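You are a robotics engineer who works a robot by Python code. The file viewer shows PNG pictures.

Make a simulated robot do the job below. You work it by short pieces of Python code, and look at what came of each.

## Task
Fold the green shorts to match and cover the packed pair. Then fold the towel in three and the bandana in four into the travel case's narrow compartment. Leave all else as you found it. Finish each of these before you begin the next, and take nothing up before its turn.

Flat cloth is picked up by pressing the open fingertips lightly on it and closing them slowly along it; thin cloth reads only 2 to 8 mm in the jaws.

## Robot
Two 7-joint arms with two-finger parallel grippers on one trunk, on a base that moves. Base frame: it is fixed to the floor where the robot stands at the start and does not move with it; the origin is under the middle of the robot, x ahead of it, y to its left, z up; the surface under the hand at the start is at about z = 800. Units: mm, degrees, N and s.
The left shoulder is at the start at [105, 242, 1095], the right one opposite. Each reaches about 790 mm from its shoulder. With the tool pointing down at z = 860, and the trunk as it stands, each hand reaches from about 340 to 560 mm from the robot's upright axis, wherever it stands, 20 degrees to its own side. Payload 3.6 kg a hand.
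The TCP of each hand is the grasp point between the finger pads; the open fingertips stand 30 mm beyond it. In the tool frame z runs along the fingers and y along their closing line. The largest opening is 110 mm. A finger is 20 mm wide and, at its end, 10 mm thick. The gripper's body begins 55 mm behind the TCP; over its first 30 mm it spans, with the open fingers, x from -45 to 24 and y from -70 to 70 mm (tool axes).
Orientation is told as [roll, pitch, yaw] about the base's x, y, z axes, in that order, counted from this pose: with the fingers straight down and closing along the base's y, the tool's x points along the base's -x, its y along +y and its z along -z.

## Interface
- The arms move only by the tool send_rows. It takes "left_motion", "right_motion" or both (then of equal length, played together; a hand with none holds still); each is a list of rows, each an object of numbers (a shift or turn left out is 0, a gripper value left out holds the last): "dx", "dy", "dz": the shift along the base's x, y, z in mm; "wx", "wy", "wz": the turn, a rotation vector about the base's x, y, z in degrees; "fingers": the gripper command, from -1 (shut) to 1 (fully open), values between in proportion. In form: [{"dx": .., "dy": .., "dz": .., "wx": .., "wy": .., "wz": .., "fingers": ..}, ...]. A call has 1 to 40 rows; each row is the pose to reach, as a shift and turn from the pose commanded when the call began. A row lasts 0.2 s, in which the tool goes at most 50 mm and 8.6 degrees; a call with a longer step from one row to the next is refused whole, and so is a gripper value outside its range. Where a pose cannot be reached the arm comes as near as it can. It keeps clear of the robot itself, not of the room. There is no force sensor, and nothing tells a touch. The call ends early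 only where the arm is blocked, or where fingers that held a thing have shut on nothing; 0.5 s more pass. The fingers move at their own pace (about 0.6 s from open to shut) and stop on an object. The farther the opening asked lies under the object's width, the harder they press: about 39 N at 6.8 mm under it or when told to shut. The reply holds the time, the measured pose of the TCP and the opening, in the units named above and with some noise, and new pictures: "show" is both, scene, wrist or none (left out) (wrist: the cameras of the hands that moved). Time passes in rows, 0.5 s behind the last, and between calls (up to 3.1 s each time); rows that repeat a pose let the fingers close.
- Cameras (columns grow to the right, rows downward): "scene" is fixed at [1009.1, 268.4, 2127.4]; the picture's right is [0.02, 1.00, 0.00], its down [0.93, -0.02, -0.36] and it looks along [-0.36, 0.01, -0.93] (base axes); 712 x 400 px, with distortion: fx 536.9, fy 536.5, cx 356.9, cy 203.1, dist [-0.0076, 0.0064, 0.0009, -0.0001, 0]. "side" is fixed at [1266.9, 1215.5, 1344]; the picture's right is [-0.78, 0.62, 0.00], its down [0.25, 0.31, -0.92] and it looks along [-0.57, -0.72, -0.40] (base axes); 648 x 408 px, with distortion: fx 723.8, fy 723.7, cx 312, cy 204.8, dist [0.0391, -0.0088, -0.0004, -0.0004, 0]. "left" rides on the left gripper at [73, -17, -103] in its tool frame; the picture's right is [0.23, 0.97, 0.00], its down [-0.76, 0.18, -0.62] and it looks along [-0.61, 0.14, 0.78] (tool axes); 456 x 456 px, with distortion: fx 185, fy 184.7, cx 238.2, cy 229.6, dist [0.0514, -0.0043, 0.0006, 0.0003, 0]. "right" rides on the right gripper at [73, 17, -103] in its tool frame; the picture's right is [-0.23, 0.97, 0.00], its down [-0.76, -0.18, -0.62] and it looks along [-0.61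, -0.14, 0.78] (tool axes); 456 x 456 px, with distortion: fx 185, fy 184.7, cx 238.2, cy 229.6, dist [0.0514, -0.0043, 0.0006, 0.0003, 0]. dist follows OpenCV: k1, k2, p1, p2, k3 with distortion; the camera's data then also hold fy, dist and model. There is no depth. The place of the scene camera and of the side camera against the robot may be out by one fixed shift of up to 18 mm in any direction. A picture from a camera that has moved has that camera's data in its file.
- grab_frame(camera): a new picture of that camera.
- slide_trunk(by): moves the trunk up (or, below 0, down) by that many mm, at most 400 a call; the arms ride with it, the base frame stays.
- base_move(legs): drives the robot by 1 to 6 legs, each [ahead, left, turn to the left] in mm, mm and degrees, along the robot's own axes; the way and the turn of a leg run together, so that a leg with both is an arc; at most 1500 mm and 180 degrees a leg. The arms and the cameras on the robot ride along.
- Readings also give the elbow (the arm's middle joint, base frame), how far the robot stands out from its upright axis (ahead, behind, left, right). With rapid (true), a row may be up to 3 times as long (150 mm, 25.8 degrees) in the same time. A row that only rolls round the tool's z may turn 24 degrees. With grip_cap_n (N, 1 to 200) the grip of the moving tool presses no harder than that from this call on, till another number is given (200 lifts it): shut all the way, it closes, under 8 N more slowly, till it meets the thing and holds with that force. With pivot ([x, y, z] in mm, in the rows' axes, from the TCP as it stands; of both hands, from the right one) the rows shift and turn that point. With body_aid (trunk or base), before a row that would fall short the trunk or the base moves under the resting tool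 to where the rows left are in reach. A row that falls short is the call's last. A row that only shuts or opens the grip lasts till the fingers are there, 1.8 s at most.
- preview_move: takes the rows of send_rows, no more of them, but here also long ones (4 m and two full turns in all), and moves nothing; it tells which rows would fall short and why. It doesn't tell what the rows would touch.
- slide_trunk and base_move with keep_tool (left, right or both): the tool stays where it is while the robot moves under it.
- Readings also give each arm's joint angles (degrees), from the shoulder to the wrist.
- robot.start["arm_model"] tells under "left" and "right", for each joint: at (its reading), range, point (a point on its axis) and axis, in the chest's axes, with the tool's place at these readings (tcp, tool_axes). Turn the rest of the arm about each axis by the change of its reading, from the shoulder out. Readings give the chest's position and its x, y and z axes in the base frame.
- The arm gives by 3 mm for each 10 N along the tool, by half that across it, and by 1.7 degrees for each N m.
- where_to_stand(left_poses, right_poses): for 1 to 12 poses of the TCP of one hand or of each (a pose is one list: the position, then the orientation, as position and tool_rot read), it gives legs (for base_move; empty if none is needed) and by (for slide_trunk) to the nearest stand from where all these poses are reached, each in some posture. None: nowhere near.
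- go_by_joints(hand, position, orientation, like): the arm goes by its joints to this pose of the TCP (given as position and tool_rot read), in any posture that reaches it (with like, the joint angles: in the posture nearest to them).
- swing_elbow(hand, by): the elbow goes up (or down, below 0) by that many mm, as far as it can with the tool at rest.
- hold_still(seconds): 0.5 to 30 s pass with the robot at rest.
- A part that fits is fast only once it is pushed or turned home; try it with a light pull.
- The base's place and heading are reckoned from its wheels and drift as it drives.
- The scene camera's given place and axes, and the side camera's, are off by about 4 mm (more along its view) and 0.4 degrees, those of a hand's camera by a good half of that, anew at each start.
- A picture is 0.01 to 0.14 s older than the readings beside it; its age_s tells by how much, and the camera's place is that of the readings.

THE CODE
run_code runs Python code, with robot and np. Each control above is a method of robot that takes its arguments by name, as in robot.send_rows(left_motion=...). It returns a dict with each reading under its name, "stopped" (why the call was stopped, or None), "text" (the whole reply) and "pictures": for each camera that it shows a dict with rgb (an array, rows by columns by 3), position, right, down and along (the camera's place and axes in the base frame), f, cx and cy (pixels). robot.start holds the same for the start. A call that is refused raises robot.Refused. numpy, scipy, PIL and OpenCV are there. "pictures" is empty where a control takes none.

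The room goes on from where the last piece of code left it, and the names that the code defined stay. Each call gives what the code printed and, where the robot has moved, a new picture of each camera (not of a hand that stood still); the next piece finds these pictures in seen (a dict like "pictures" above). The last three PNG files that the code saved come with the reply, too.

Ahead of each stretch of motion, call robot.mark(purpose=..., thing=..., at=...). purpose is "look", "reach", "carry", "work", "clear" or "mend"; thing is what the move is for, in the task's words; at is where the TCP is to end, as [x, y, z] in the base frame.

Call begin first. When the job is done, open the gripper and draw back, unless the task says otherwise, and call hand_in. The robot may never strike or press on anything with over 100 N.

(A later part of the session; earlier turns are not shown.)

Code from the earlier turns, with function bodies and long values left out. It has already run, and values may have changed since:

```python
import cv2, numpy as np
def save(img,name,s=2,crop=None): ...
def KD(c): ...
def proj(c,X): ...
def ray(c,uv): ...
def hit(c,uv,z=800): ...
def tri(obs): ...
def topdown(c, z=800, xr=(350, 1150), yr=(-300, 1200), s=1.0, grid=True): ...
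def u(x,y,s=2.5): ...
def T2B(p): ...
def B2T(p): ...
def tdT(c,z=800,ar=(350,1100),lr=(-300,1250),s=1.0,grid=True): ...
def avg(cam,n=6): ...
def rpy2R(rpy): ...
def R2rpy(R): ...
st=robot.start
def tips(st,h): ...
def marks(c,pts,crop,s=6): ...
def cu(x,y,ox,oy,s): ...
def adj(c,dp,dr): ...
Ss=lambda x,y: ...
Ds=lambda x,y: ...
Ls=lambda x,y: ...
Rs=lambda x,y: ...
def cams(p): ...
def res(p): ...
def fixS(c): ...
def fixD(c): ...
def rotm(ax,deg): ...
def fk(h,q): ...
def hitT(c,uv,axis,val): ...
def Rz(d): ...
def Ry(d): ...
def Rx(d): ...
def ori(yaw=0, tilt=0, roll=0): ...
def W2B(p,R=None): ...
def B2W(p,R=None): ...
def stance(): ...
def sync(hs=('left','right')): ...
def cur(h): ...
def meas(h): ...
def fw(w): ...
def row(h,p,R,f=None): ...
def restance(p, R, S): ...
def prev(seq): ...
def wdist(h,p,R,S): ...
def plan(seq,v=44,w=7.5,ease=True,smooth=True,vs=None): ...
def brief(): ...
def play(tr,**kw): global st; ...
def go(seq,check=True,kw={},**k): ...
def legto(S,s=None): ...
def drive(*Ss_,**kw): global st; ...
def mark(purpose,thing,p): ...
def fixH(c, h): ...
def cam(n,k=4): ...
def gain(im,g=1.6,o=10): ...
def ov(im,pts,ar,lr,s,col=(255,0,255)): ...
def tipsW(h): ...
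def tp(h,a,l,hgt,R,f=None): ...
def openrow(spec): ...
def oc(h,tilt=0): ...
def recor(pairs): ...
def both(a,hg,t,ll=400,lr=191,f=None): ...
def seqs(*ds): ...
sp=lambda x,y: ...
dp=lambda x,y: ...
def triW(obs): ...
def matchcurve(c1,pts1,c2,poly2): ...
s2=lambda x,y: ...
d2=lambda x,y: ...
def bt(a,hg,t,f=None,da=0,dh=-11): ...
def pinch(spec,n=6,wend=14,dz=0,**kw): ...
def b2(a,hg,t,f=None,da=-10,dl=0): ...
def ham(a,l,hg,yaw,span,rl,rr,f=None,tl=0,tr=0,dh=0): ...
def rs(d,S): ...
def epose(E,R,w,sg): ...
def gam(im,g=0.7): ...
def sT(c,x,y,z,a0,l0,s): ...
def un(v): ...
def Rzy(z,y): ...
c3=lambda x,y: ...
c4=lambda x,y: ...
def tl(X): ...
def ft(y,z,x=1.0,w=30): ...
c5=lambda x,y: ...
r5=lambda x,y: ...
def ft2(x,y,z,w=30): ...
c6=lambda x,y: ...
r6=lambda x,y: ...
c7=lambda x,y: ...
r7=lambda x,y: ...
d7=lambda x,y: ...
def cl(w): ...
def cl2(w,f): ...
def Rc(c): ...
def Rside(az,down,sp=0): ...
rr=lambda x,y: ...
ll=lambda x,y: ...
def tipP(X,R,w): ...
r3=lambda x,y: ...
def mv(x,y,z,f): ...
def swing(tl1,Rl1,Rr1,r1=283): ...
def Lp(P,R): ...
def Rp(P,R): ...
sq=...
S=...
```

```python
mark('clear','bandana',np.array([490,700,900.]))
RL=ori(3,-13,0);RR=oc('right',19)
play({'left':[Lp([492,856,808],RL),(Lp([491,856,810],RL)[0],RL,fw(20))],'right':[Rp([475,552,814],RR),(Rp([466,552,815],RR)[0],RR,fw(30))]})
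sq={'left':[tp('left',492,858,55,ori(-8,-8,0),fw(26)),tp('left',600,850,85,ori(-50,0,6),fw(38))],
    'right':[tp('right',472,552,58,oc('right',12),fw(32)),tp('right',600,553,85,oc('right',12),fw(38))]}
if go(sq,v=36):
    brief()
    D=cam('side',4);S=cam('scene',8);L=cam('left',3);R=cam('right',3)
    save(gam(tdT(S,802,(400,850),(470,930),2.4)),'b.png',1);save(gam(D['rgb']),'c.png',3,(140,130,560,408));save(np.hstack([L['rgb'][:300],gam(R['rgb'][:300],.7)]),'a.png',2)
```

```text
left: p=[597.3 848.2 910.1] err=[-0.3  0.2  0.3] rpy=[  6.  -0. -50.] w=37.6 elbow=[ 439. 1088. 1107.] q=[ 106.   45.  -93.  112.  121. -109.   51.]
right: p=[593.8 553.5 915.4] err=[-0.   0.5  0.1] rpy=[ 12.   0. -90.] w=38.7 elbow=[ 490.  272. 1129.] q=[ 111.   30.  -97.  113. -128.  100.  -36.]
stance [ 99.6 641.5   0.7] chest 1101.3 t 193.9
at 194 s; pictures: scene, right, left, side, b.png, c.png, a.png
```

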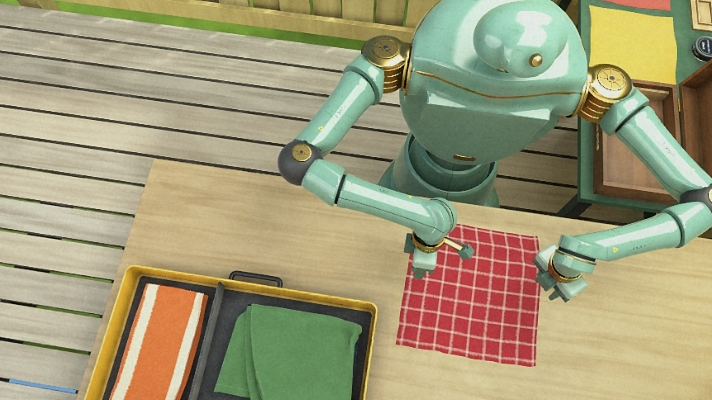

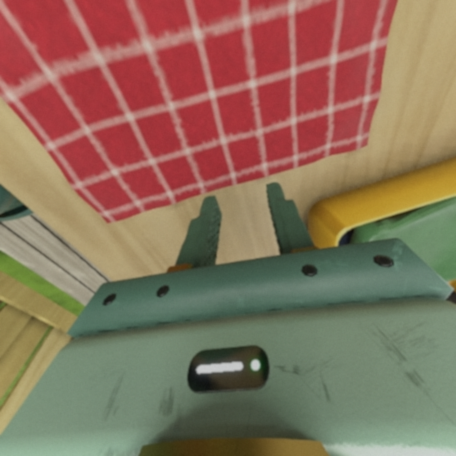

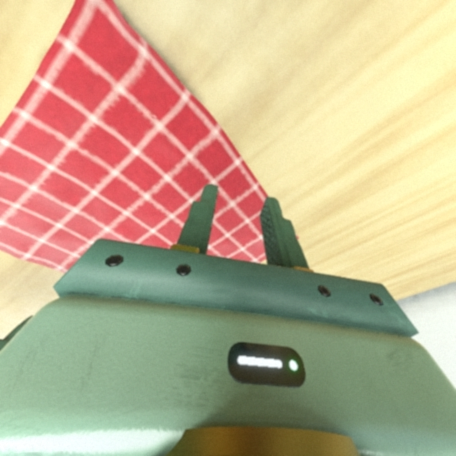

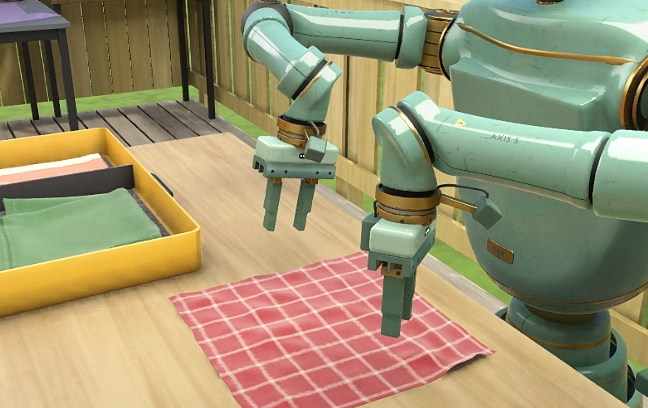

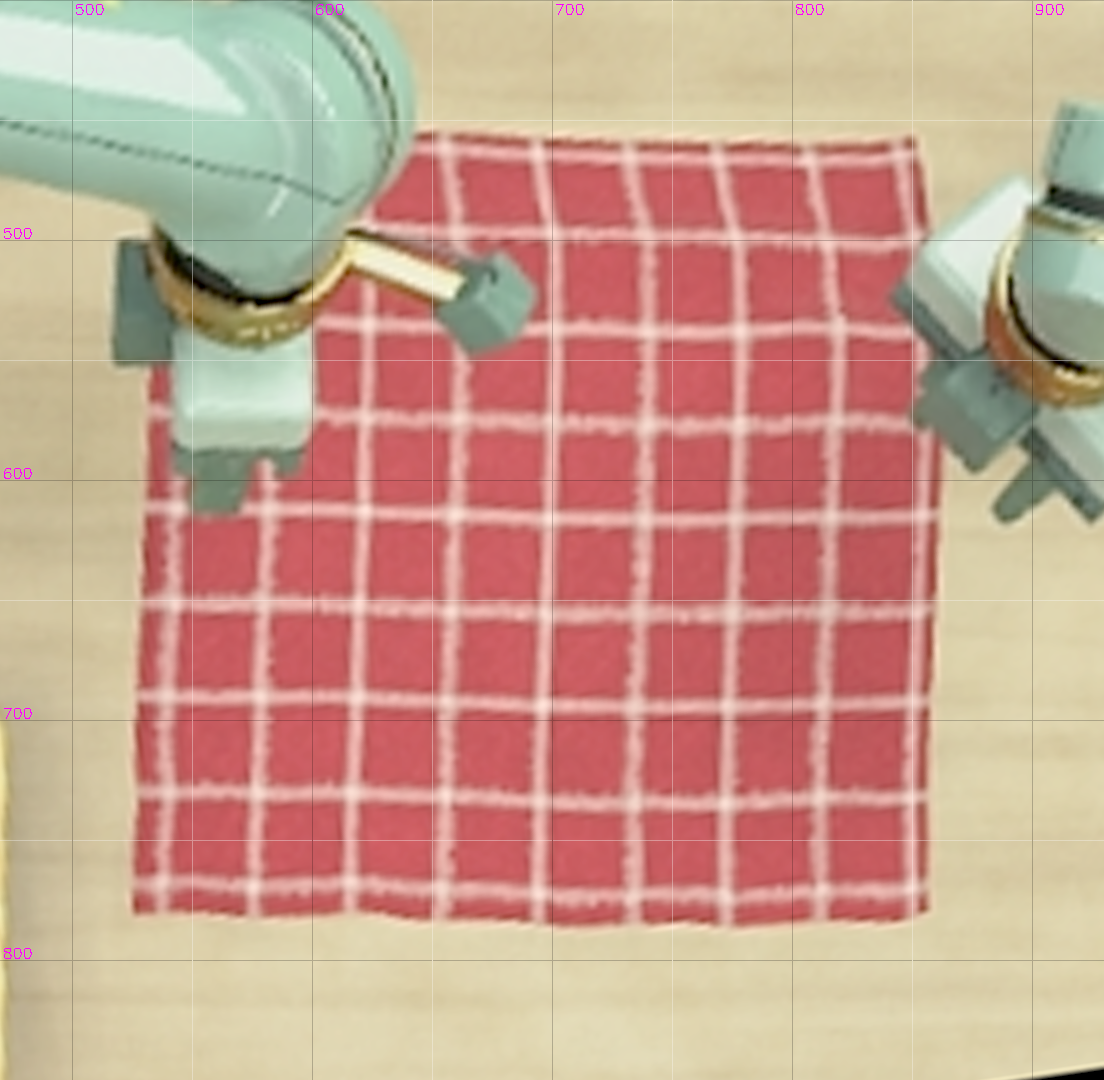

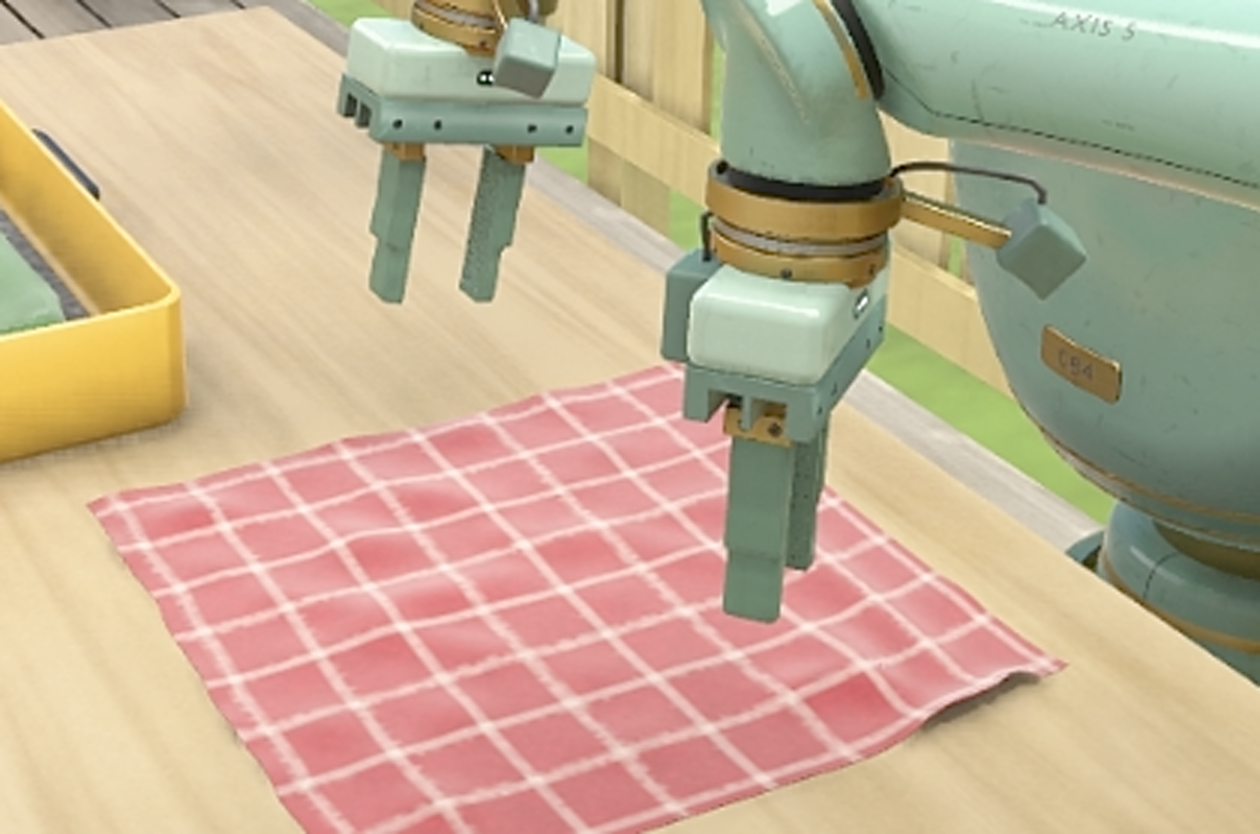

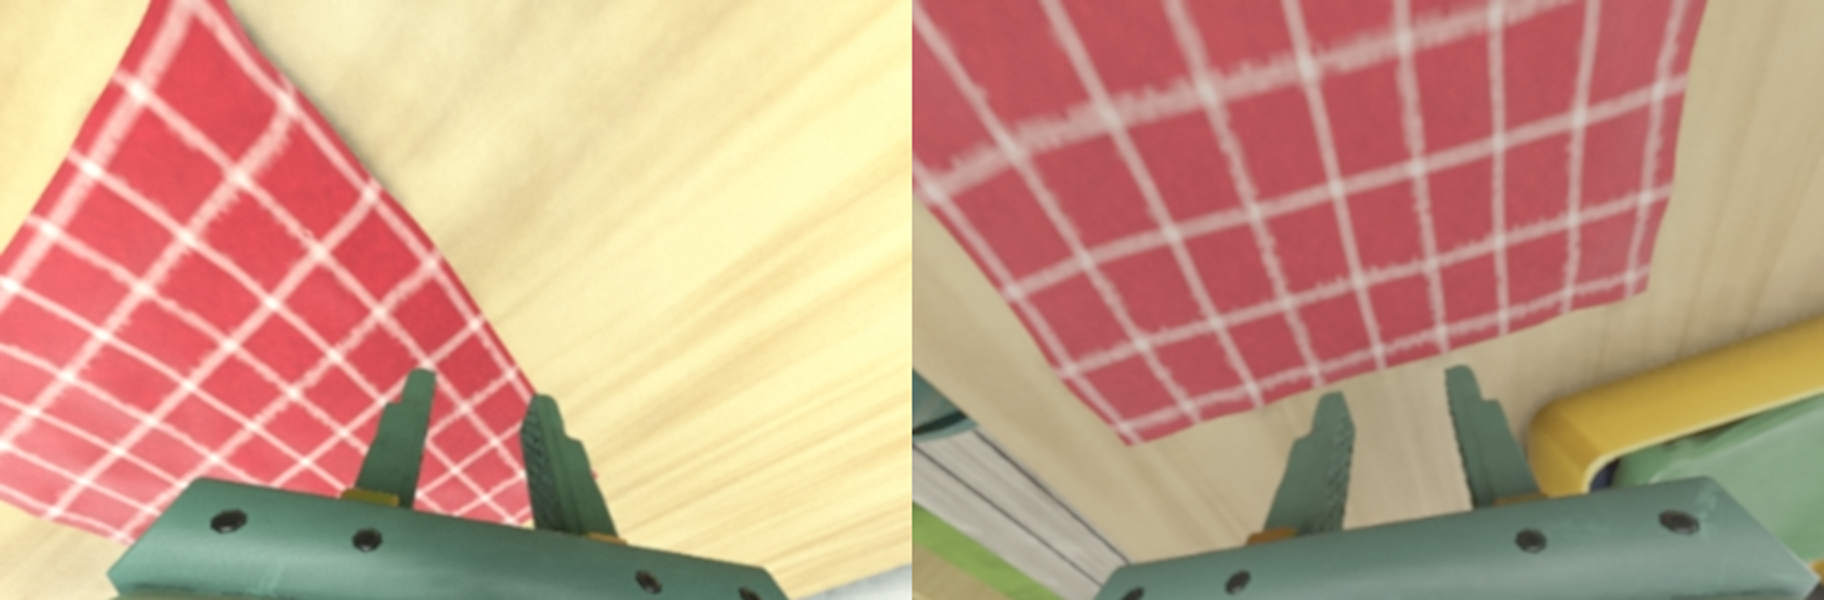

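```python
Sf=S;Rf0=R;Lf0=L
mark('reach','bandana',np.array([765,700,830.]))
sq={'left':[tp('left',700,842,70,ori(-78,0,4),fw(38)),tp('left',762,838,42,oc('left',3),fw(38))],
    'right':[tp('right',700,548,70,oc('right',7),fw(38)),tp('right',762,547,42,oc('right',3),fw(38))]}
if go(sq,v=44):
    brief()
    S=cam('scene',8);L=cam('left',6);R=cam('right',6)
    save(np.hstack([tdT(R,803,(680,830),(490,610),5),tdT(L,797,(680,830),(780,900),5)]),'a.png',1)
    save(np.hstack([tdT(Sf,802,(680,830),(490,610),5),tdT(Sf,802,(680,830),(780,900),5)]),'b.png',1)
    save(np.hstack([tdT(Rf0,803,(420,570),(490,610),4),tdT(Lf0,797,(420,570),(780,900),4),tdT(S,802,(420,570),(490,610),4)]),'c.png',1)
```

```text
left: p=[759.9 836.7 866.9] err=[-0.5 -1.3 -0.1] rpy=[  3.   0. -90.] w=37.6 elbow=[ 497.  976. 1055.] q=[  94.   22.  -79.   58.  112. -109.  -21.]
right: p=[759.2 547.  873.4] err=[-1.3  0.   0.4] rpy=[  3.   0. -90.] w=38.7 elbow=[ 518.  375. 1097.] q=[ 105.   10. -100.   53. -114.   96.  -76.]
stance [ 99.5 641.5   0.7] chest 1101.3 t 195.8
at 196 s; pictures: scene, right, left, side, a.png, b.png, c.png
```

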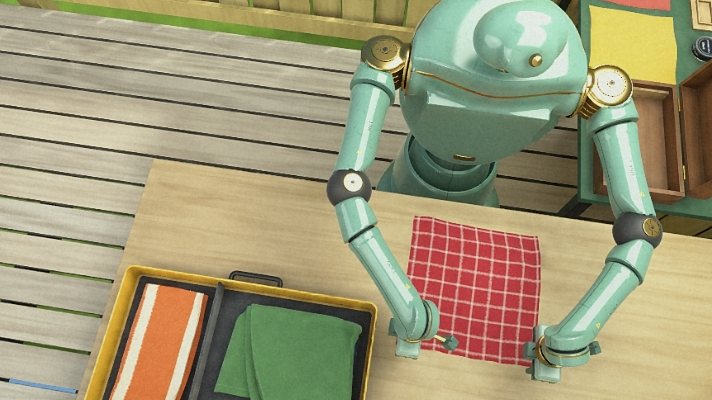

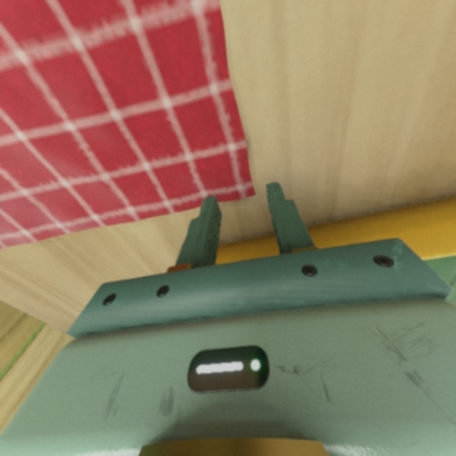

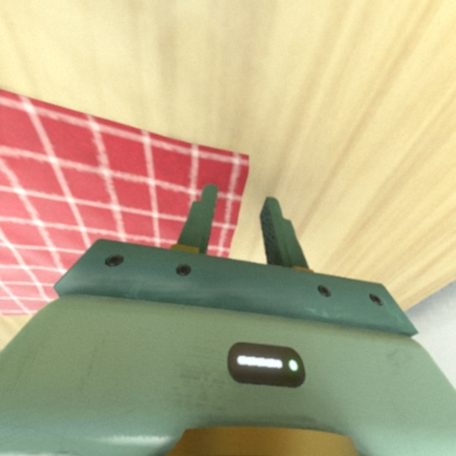

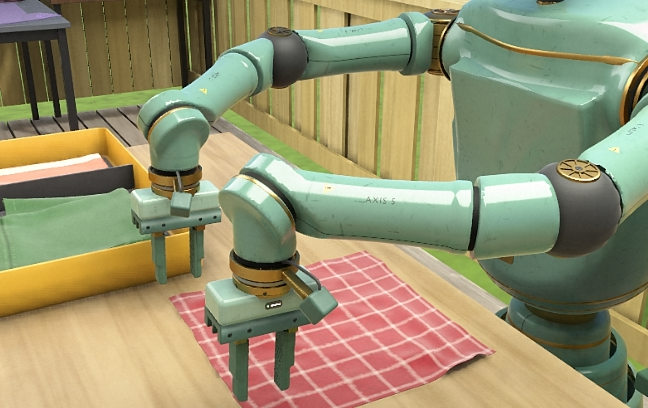

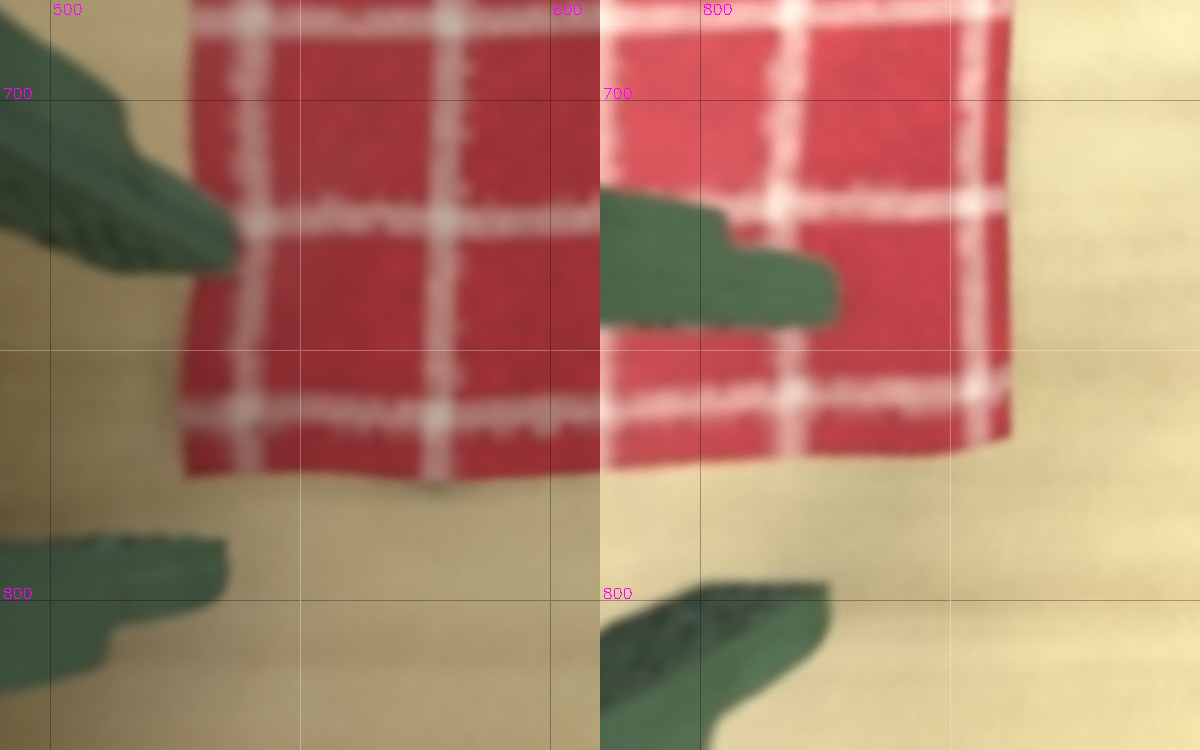

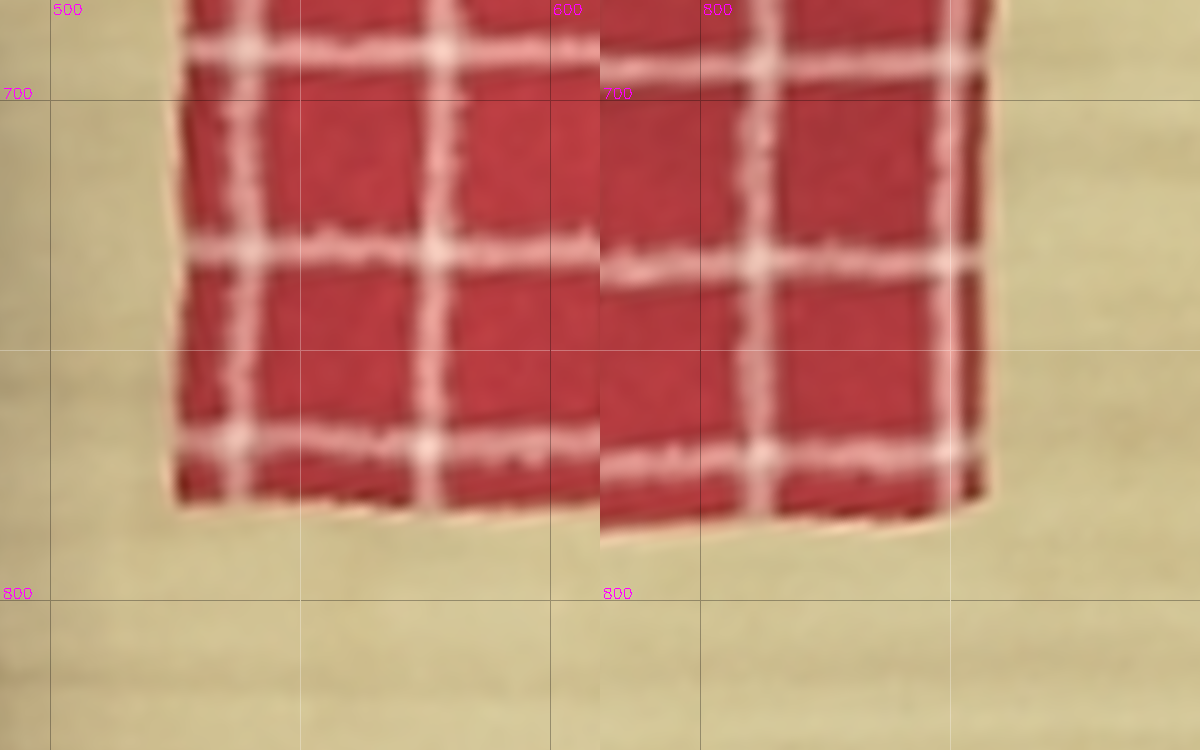

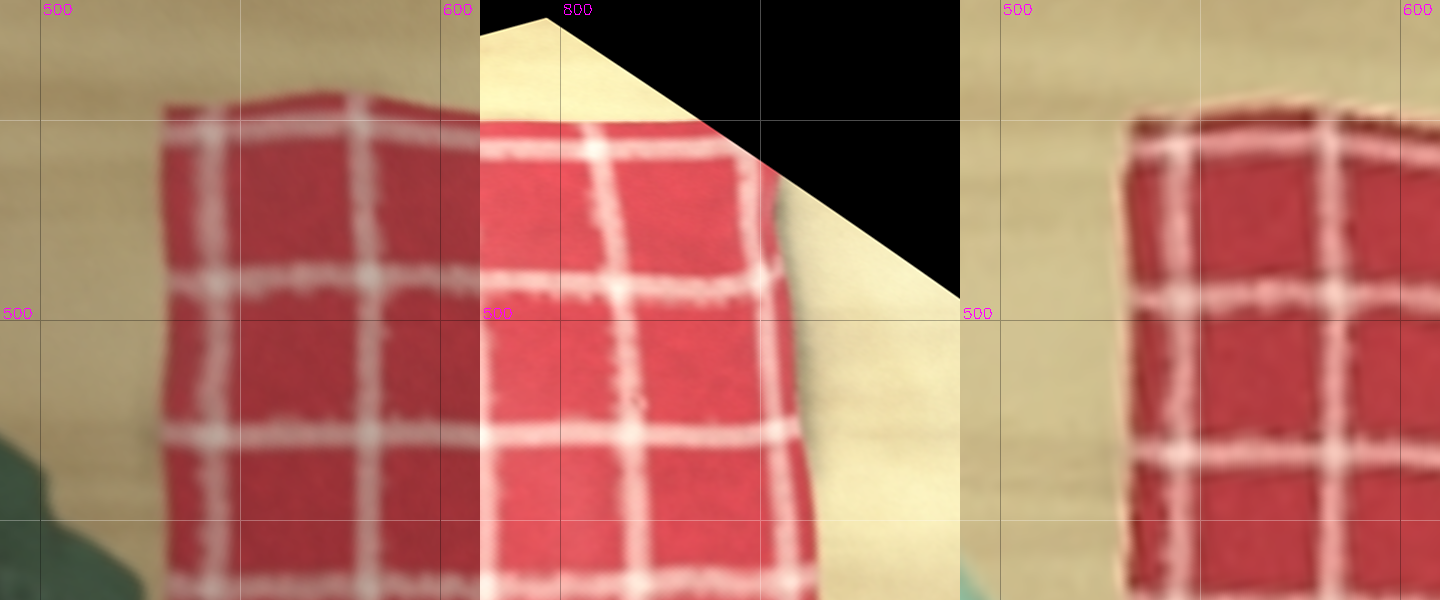

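```python
sq={'left':[tp('left',756.5,840,12,oc('left',0),fw(36)),tp('left',756.5,840,-1,oc('left',0),fw(36))],
    'right':[tp('right',760.5,549,14,oc('right',0),fw(36)),tp('right',760.5,549,1,oc('right',0),fw(36))]}
if go(sq,v=20,vs=[22,10]):
    brief()
    L=cam('left',4);R=cam('right',4)
    save(np.hstack([L['rgb'][130:270,170:320],gam(R['rgb'][130:270,170:320],.8)]),'a.png',5)
```

```text
left: p=[755.8 839.5 826.5] err=[-0.7 -0.5  2.5] rpy=[  0.   0. -90.] w=37.4 elbow=[ 496.  966. 1035.] q=[  91.   20.  -79.   53.  110. -106.  -25.]
right: p=[759.9 549.  835.4] err=[-0.6 -0.   3.4] rpy=[  0.   0. -90.] w=35.5 elbow=[ 518.  396. 1074.] q=[ 100.    7. -101.   44. -113.   95.  -81.]
stance [ 99.6 641.5   0.7] chest 1101.4 t 197.0
at 197 s; pictures: scene, right, left, side, a.png
```

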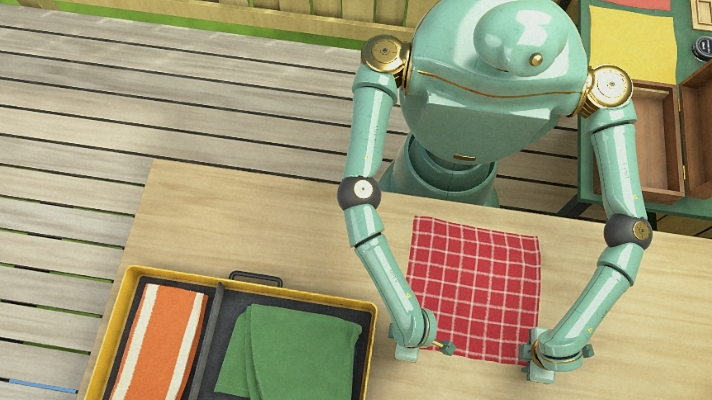

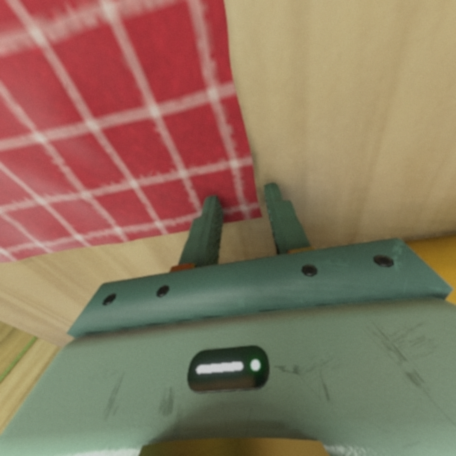

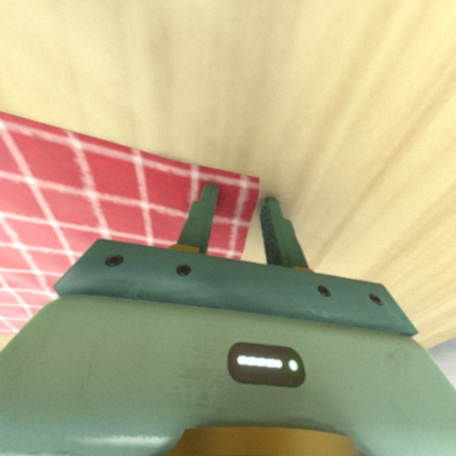

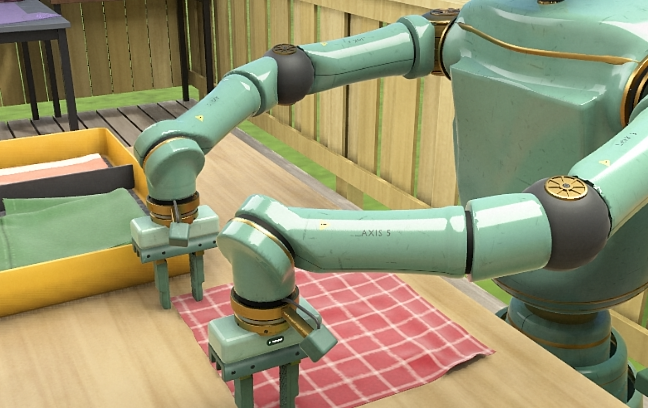

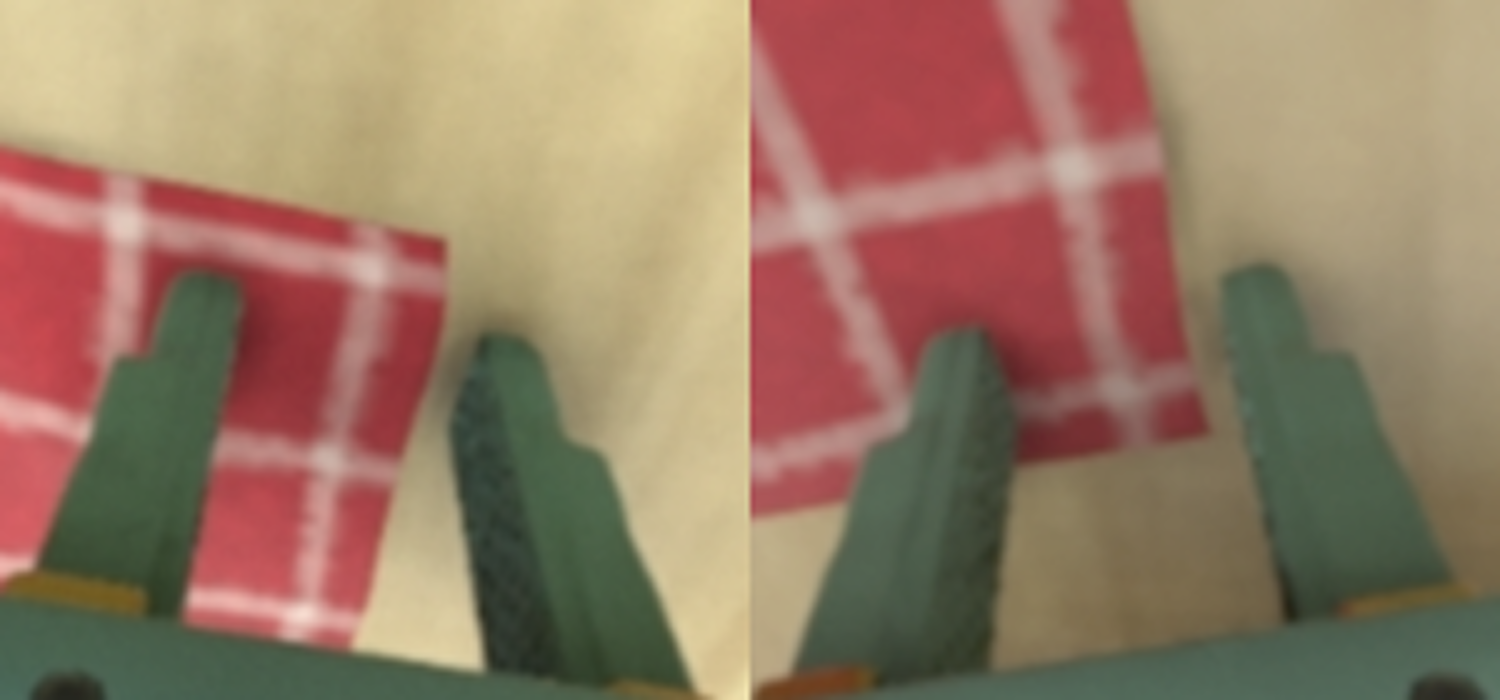

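```python
tr={}
for h,(a,l,hg) in {'left':(756.5,840,-2.2),'right':(760.5,549,0.5)}.items():
    tr[h]=[]
    for w,r in ((33,-2.5),(29,-2.5),(25,-2.5),(21,-2.5),(17,-2.5),(13,-2.5),(3,-2.5),(3,-2.5)):
        tr[h].append(tp(h,a-(36-w)/2,l,hg+(36-w)*0.02,oc(h,r),fw(w) if w>5 else -1.0))
play(tr)
brief()
mark('work','bandana',np.array([480,700,840.]))
go({'left':[tp('left',735,840,40,oc('left',3),-1.0)],'right':[tp('right',739,550,42,oc('right',3),-1.0)]},v=20)
brief()
L=cam('left',4);R=cam('right',4);D=cam('side',4)
save(np.hstack([L['rgb'][100:270,150:320],gam(R['rgb'][100:270,150:320],.8)]),'a.png',5);save(gam(D['rgb']),'c.png',3,(140,180,560,408))
```

```text
left: p=[741.7 838.8 826.3] err=[ 0.4 -1.2  2.9] rpy=[ -3.  -0. -90.] w=1.6 elbow=[ 494.  973. 1034.] q=[  90.   21.  -79.   56.  113. -109.  -22.]
right: p=[745.  549.5 835.5] err=[-0.3  0.5  3.4] rpy=[ -2.   0. -90.] w=0.0 elbow=[ 518.  386. 1076.] q=[ 101.    9. -101.   49. -113.   97.  -79.]
stance [ 99.6 641.6   0.7] chest 1101.2 t 198.9
left: p=[733.  840.2 864.9] err=[-0.4  0.2 -0.1] rpy=[  3.   0. -90.] w=1.6 elbow=[ 486. 1005. 1049.] q=[  93.   27.  -79.   70.  113. -110.  -14.]
right: p=[736.9 549.4 873.3] err=[-0.6 -0.6  0.3] rpy=[  3.   0. -90.] w=0.0 elbow=[ 516.  354. 1101.] q=[ 105.   14. -100.   63. -115.   96.  -70.]
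stance [ 99.6 641.5   0.7] chest 1101.3 t 200.2
at 200 s; pictures: scene, right, left, side, a.png, c.png
```

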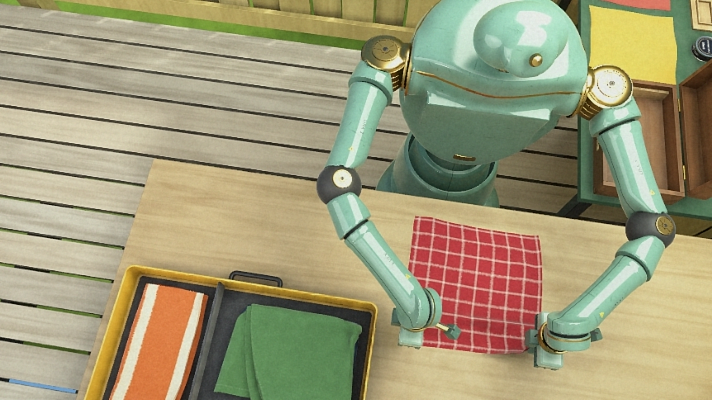

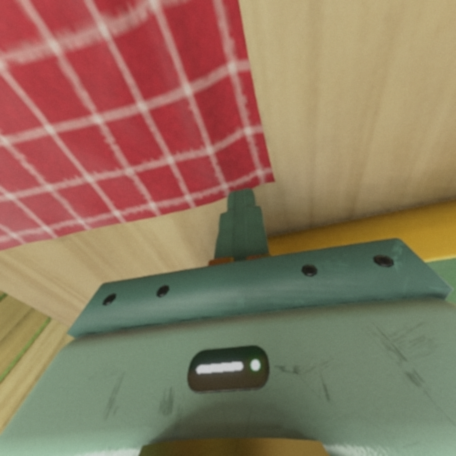

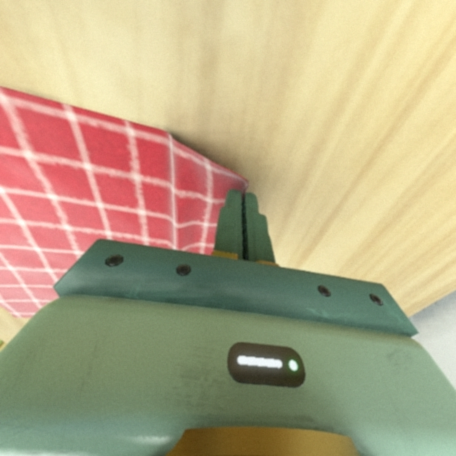

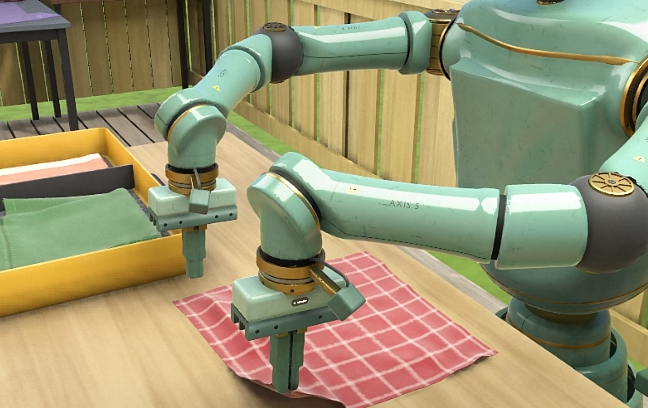

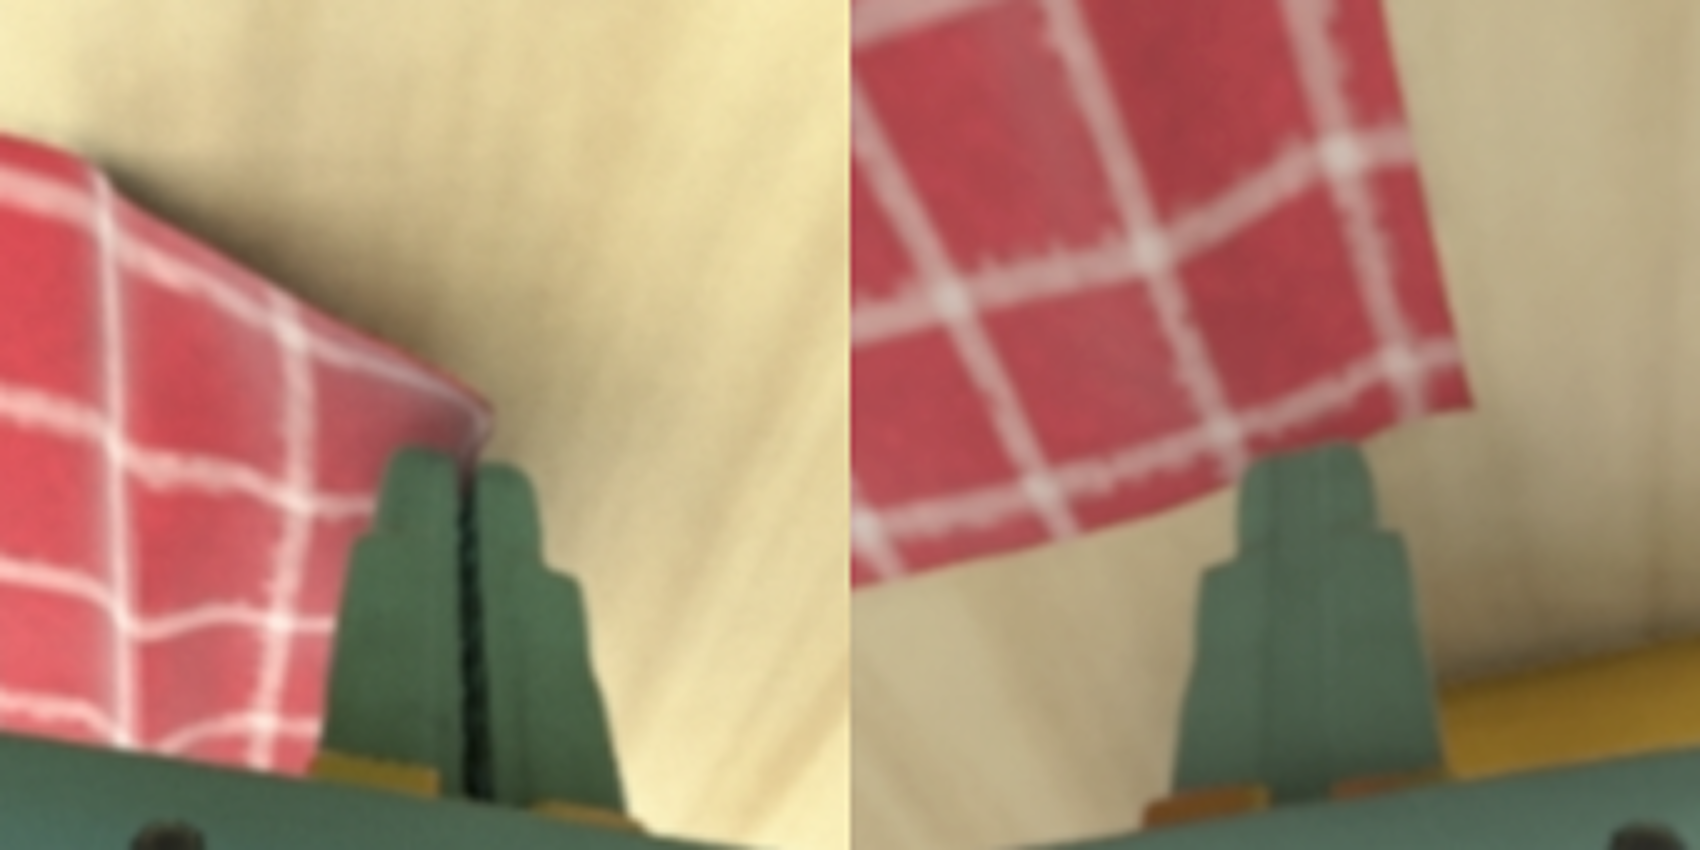

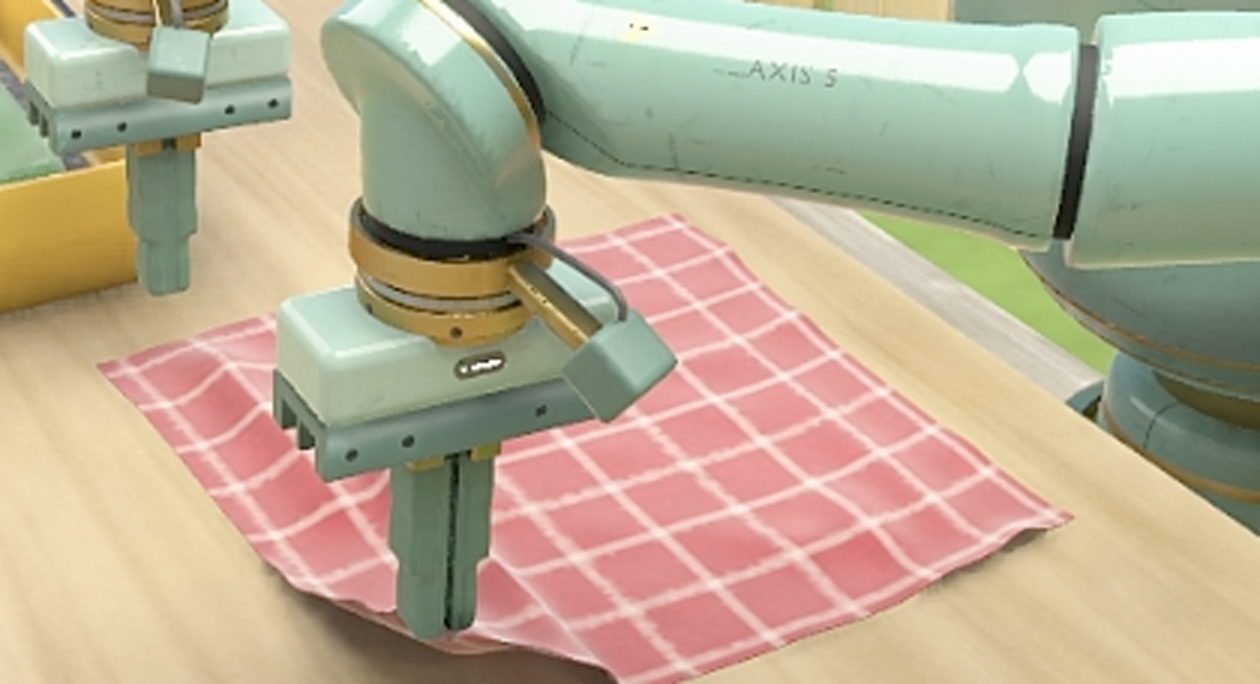

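```python
R=cam('right',6);S=cam('scene',6)
save(np.hstack([tdT(R,805,(660,810),(490,640),5),tdT(S,802,(660,810),(490,640),5)]),'a.png',1)
save(gam(tdT(S,802,(400,850),(470,930),2.2)),'b.png',1)
```

```text
at 200 s; pictures: a.png, b.png
```

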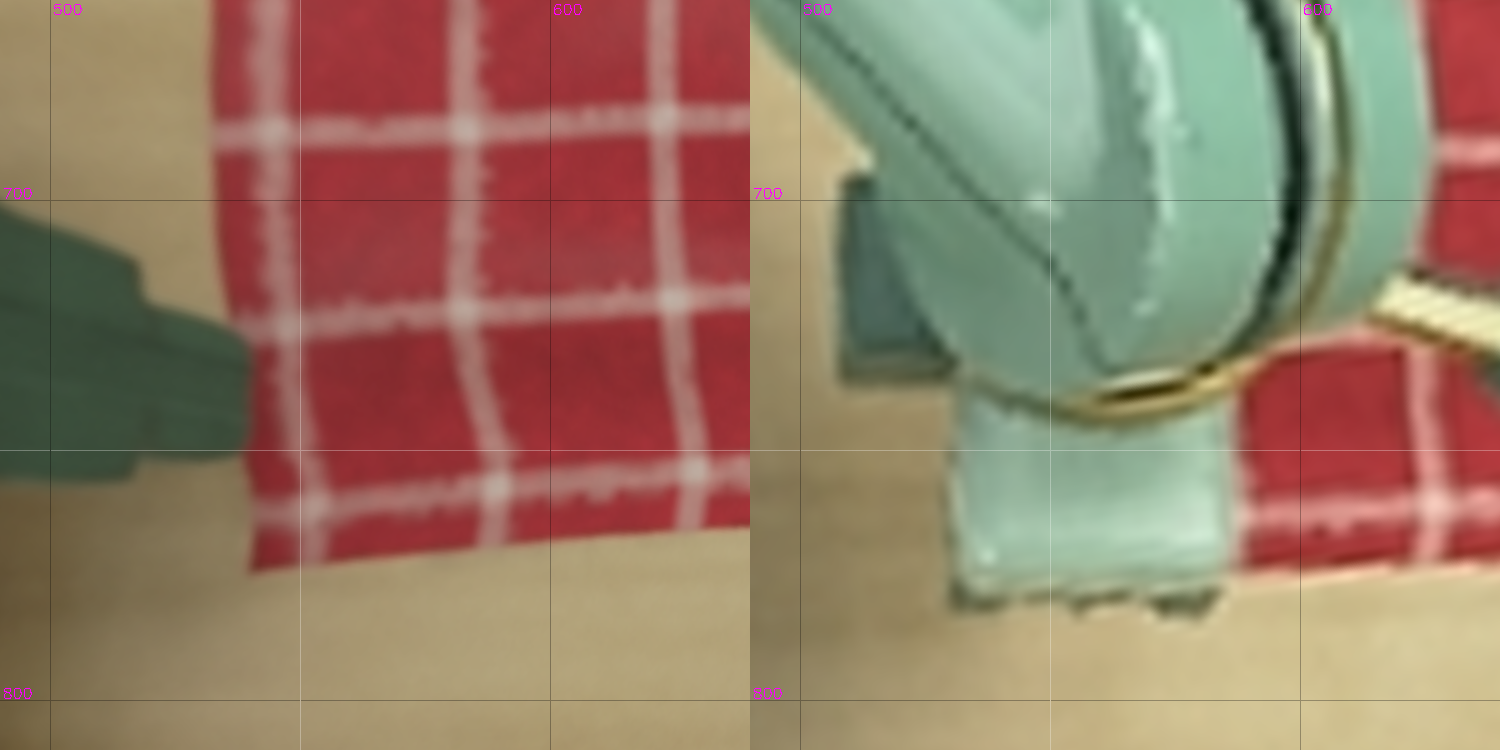

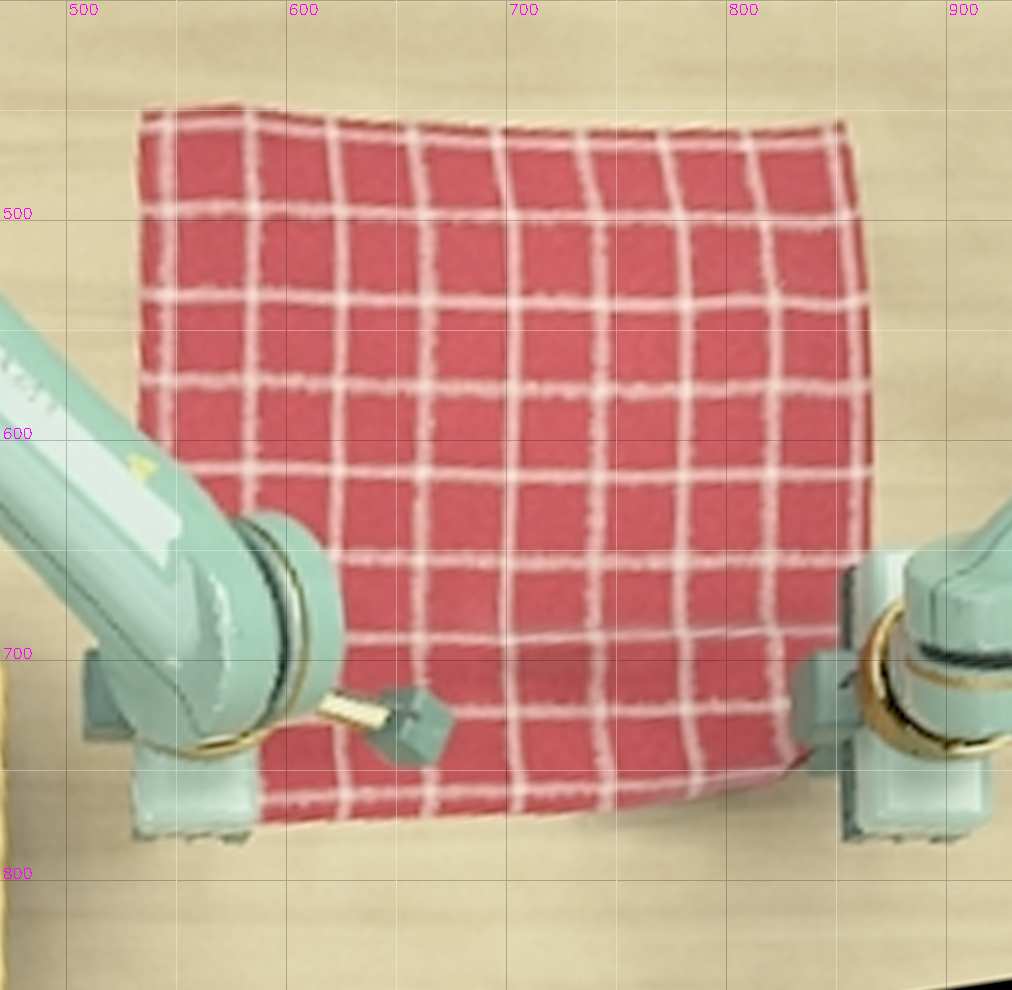

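```python
mark('mend','bandana',np.array([745,562,835.]))
Rg=ori(-87,0,0.5)
go({'right':[tp('right',756,562,16,Rg,fw(36)),tp('right',756,562,0,Rg,fw(36))]},v=20,vs=[16,10])
brief()
y=Rg[:,1]
play({'right':[tp('right',756-y[0]*(36-w)/2,562-y[1]*(36-w)/2,0,Rg,fw(w)) for w in (32,28,24,20)]})
R=cam('right',4)
save(gam(R['rgb'][130:270,170:320],.8),'a.png',6)
```

```text
left: p=[732.3 839.6 865.2] err=[-1.1 -0.4  0.2] rpy=[  3.   0. -90.] w=1.6 elbow=[ 486. 1005. 1049.] q=[  93.   27.  -79.   70.  113. -110.  -14.]
right: p=[754.7 562.1 835.6] err=[-1.1  0.1  4.6] rpy=[  1.  -0. -87.] w=36.0 elbow=[ 518.  401. 1075.] q=[ 100.    6. -101.   46. -113.   95.  -81.]
stance [ 99.5 641.5   0.7] chest 1101.8 t 201.4
at 203 s; pictures: scene, right, side, a.png
```

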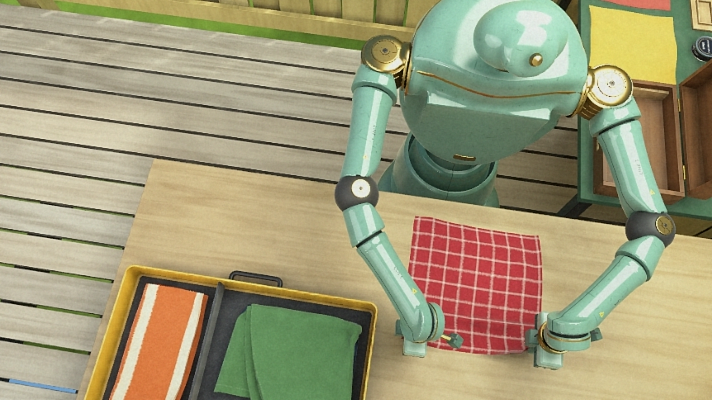

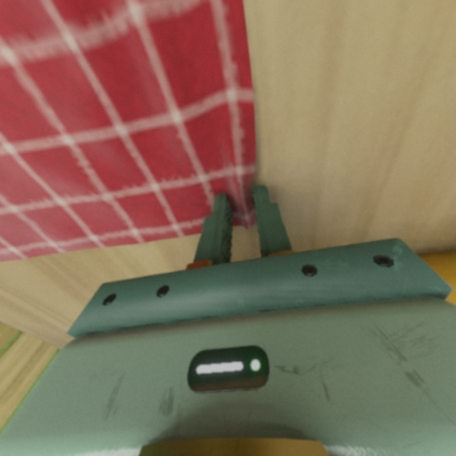

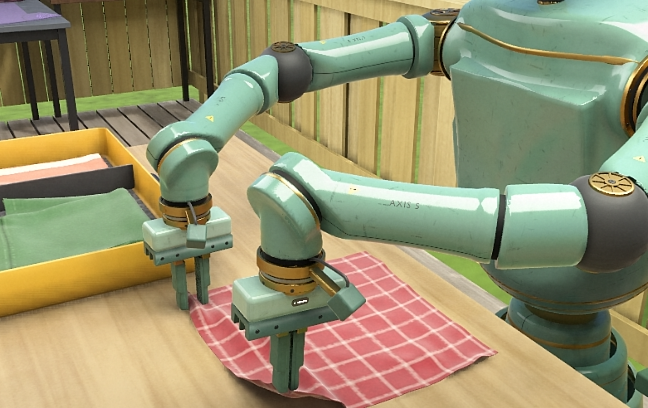

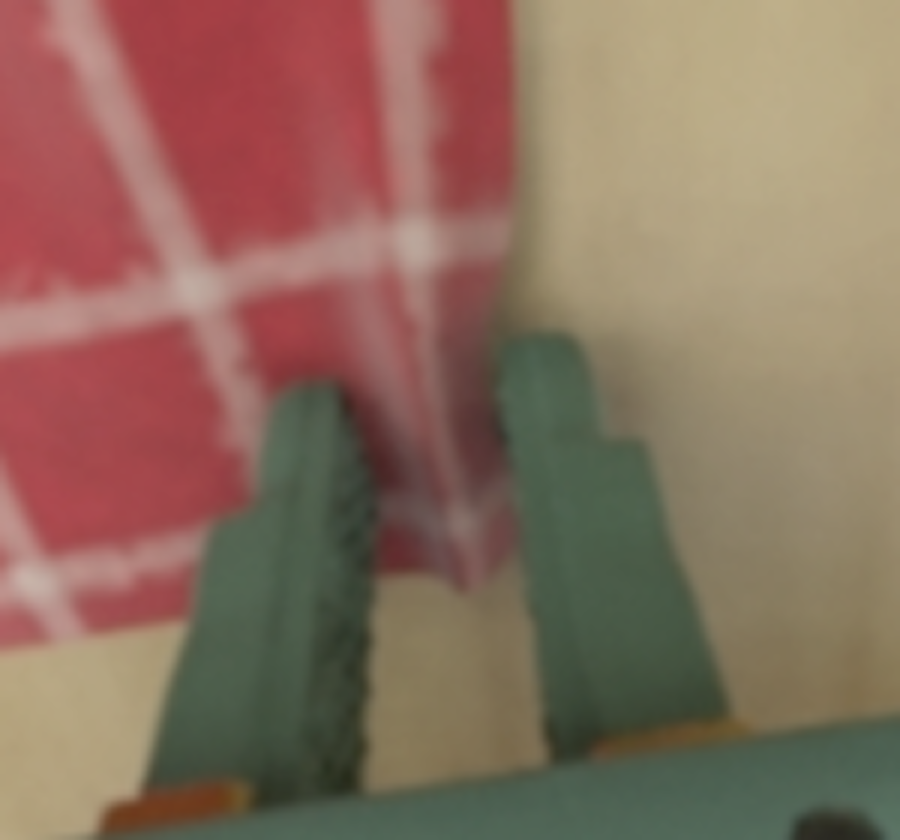

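```python
play({'right':[tp('right',756-y[0]*(36-w)/2,562-y[1]*(36-w)/2,0.5,Rg,fw(w) if w>5 else -1.0) for w in (16,12.5,3,3)]})
brief()
mark('work','bandana',np.array([470,700,850.]))
if st['right']['opening']>0.8 if 'right' in st and isinstance(st['right'],dict) and 'opening' in st['right'] else True:
    sq={'left':[tp('left',715,840,62,oc('left',4),-1.0),tp('left',615,838,128,oc('left',10),-1.0),tp('left',525,837,100,oc('left',8),-1.0),tp('left',468,836,42,oc('left',2),-1.0)],
        'right':[tp('right',708,560,52,oc('right',4),-1.0),tp('right',615,557,108,oc('right',12),-1.0),tp('right',538,556,86,oc('right',16),-1.0),tp('right',488,555,40,oc('right',17),-1.0)]}
    print(prev(sq))
print(list(st.keys()))
```

```text
left: p=[732.8 839.7 864.8] err=[-0.6 -0.3 -0.2] rpy=[  3.   0. -90.] w=1.6 elbow=[ 486. 1005. 1049.] q=[  93.   27.  -79.   70.  113. -110.  -14.]
right: p=[739.5 561.8 835.1] err=[0.2 0.7 3.6] rpy=[  1.   0. -87.] w=2.2 elbow=[ 518.  380. 1078.] q=[ 101.   10. -101.   55. -114.   94.  -76.]
stance [ 99.6 641.5   0.7] chest 1101.4 t 203.4
every row is in reach
['stopped', 'text', 'clock', 'left_position', 'left_tool_rot', 'left_width', 'left_joint angles', 'left_elbow', 'right_position', 'right_tool_rot', 'right_width', 'right_joint angles', 'right_elbow', "right joints allow a turn about the tool's z of", 'trunk travel left (down, up)', 'robot x, y, heading', 'stands out', 'chest position', 'chest axes', 'pictures']
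at 203 s; pictures: scene, right, side
```

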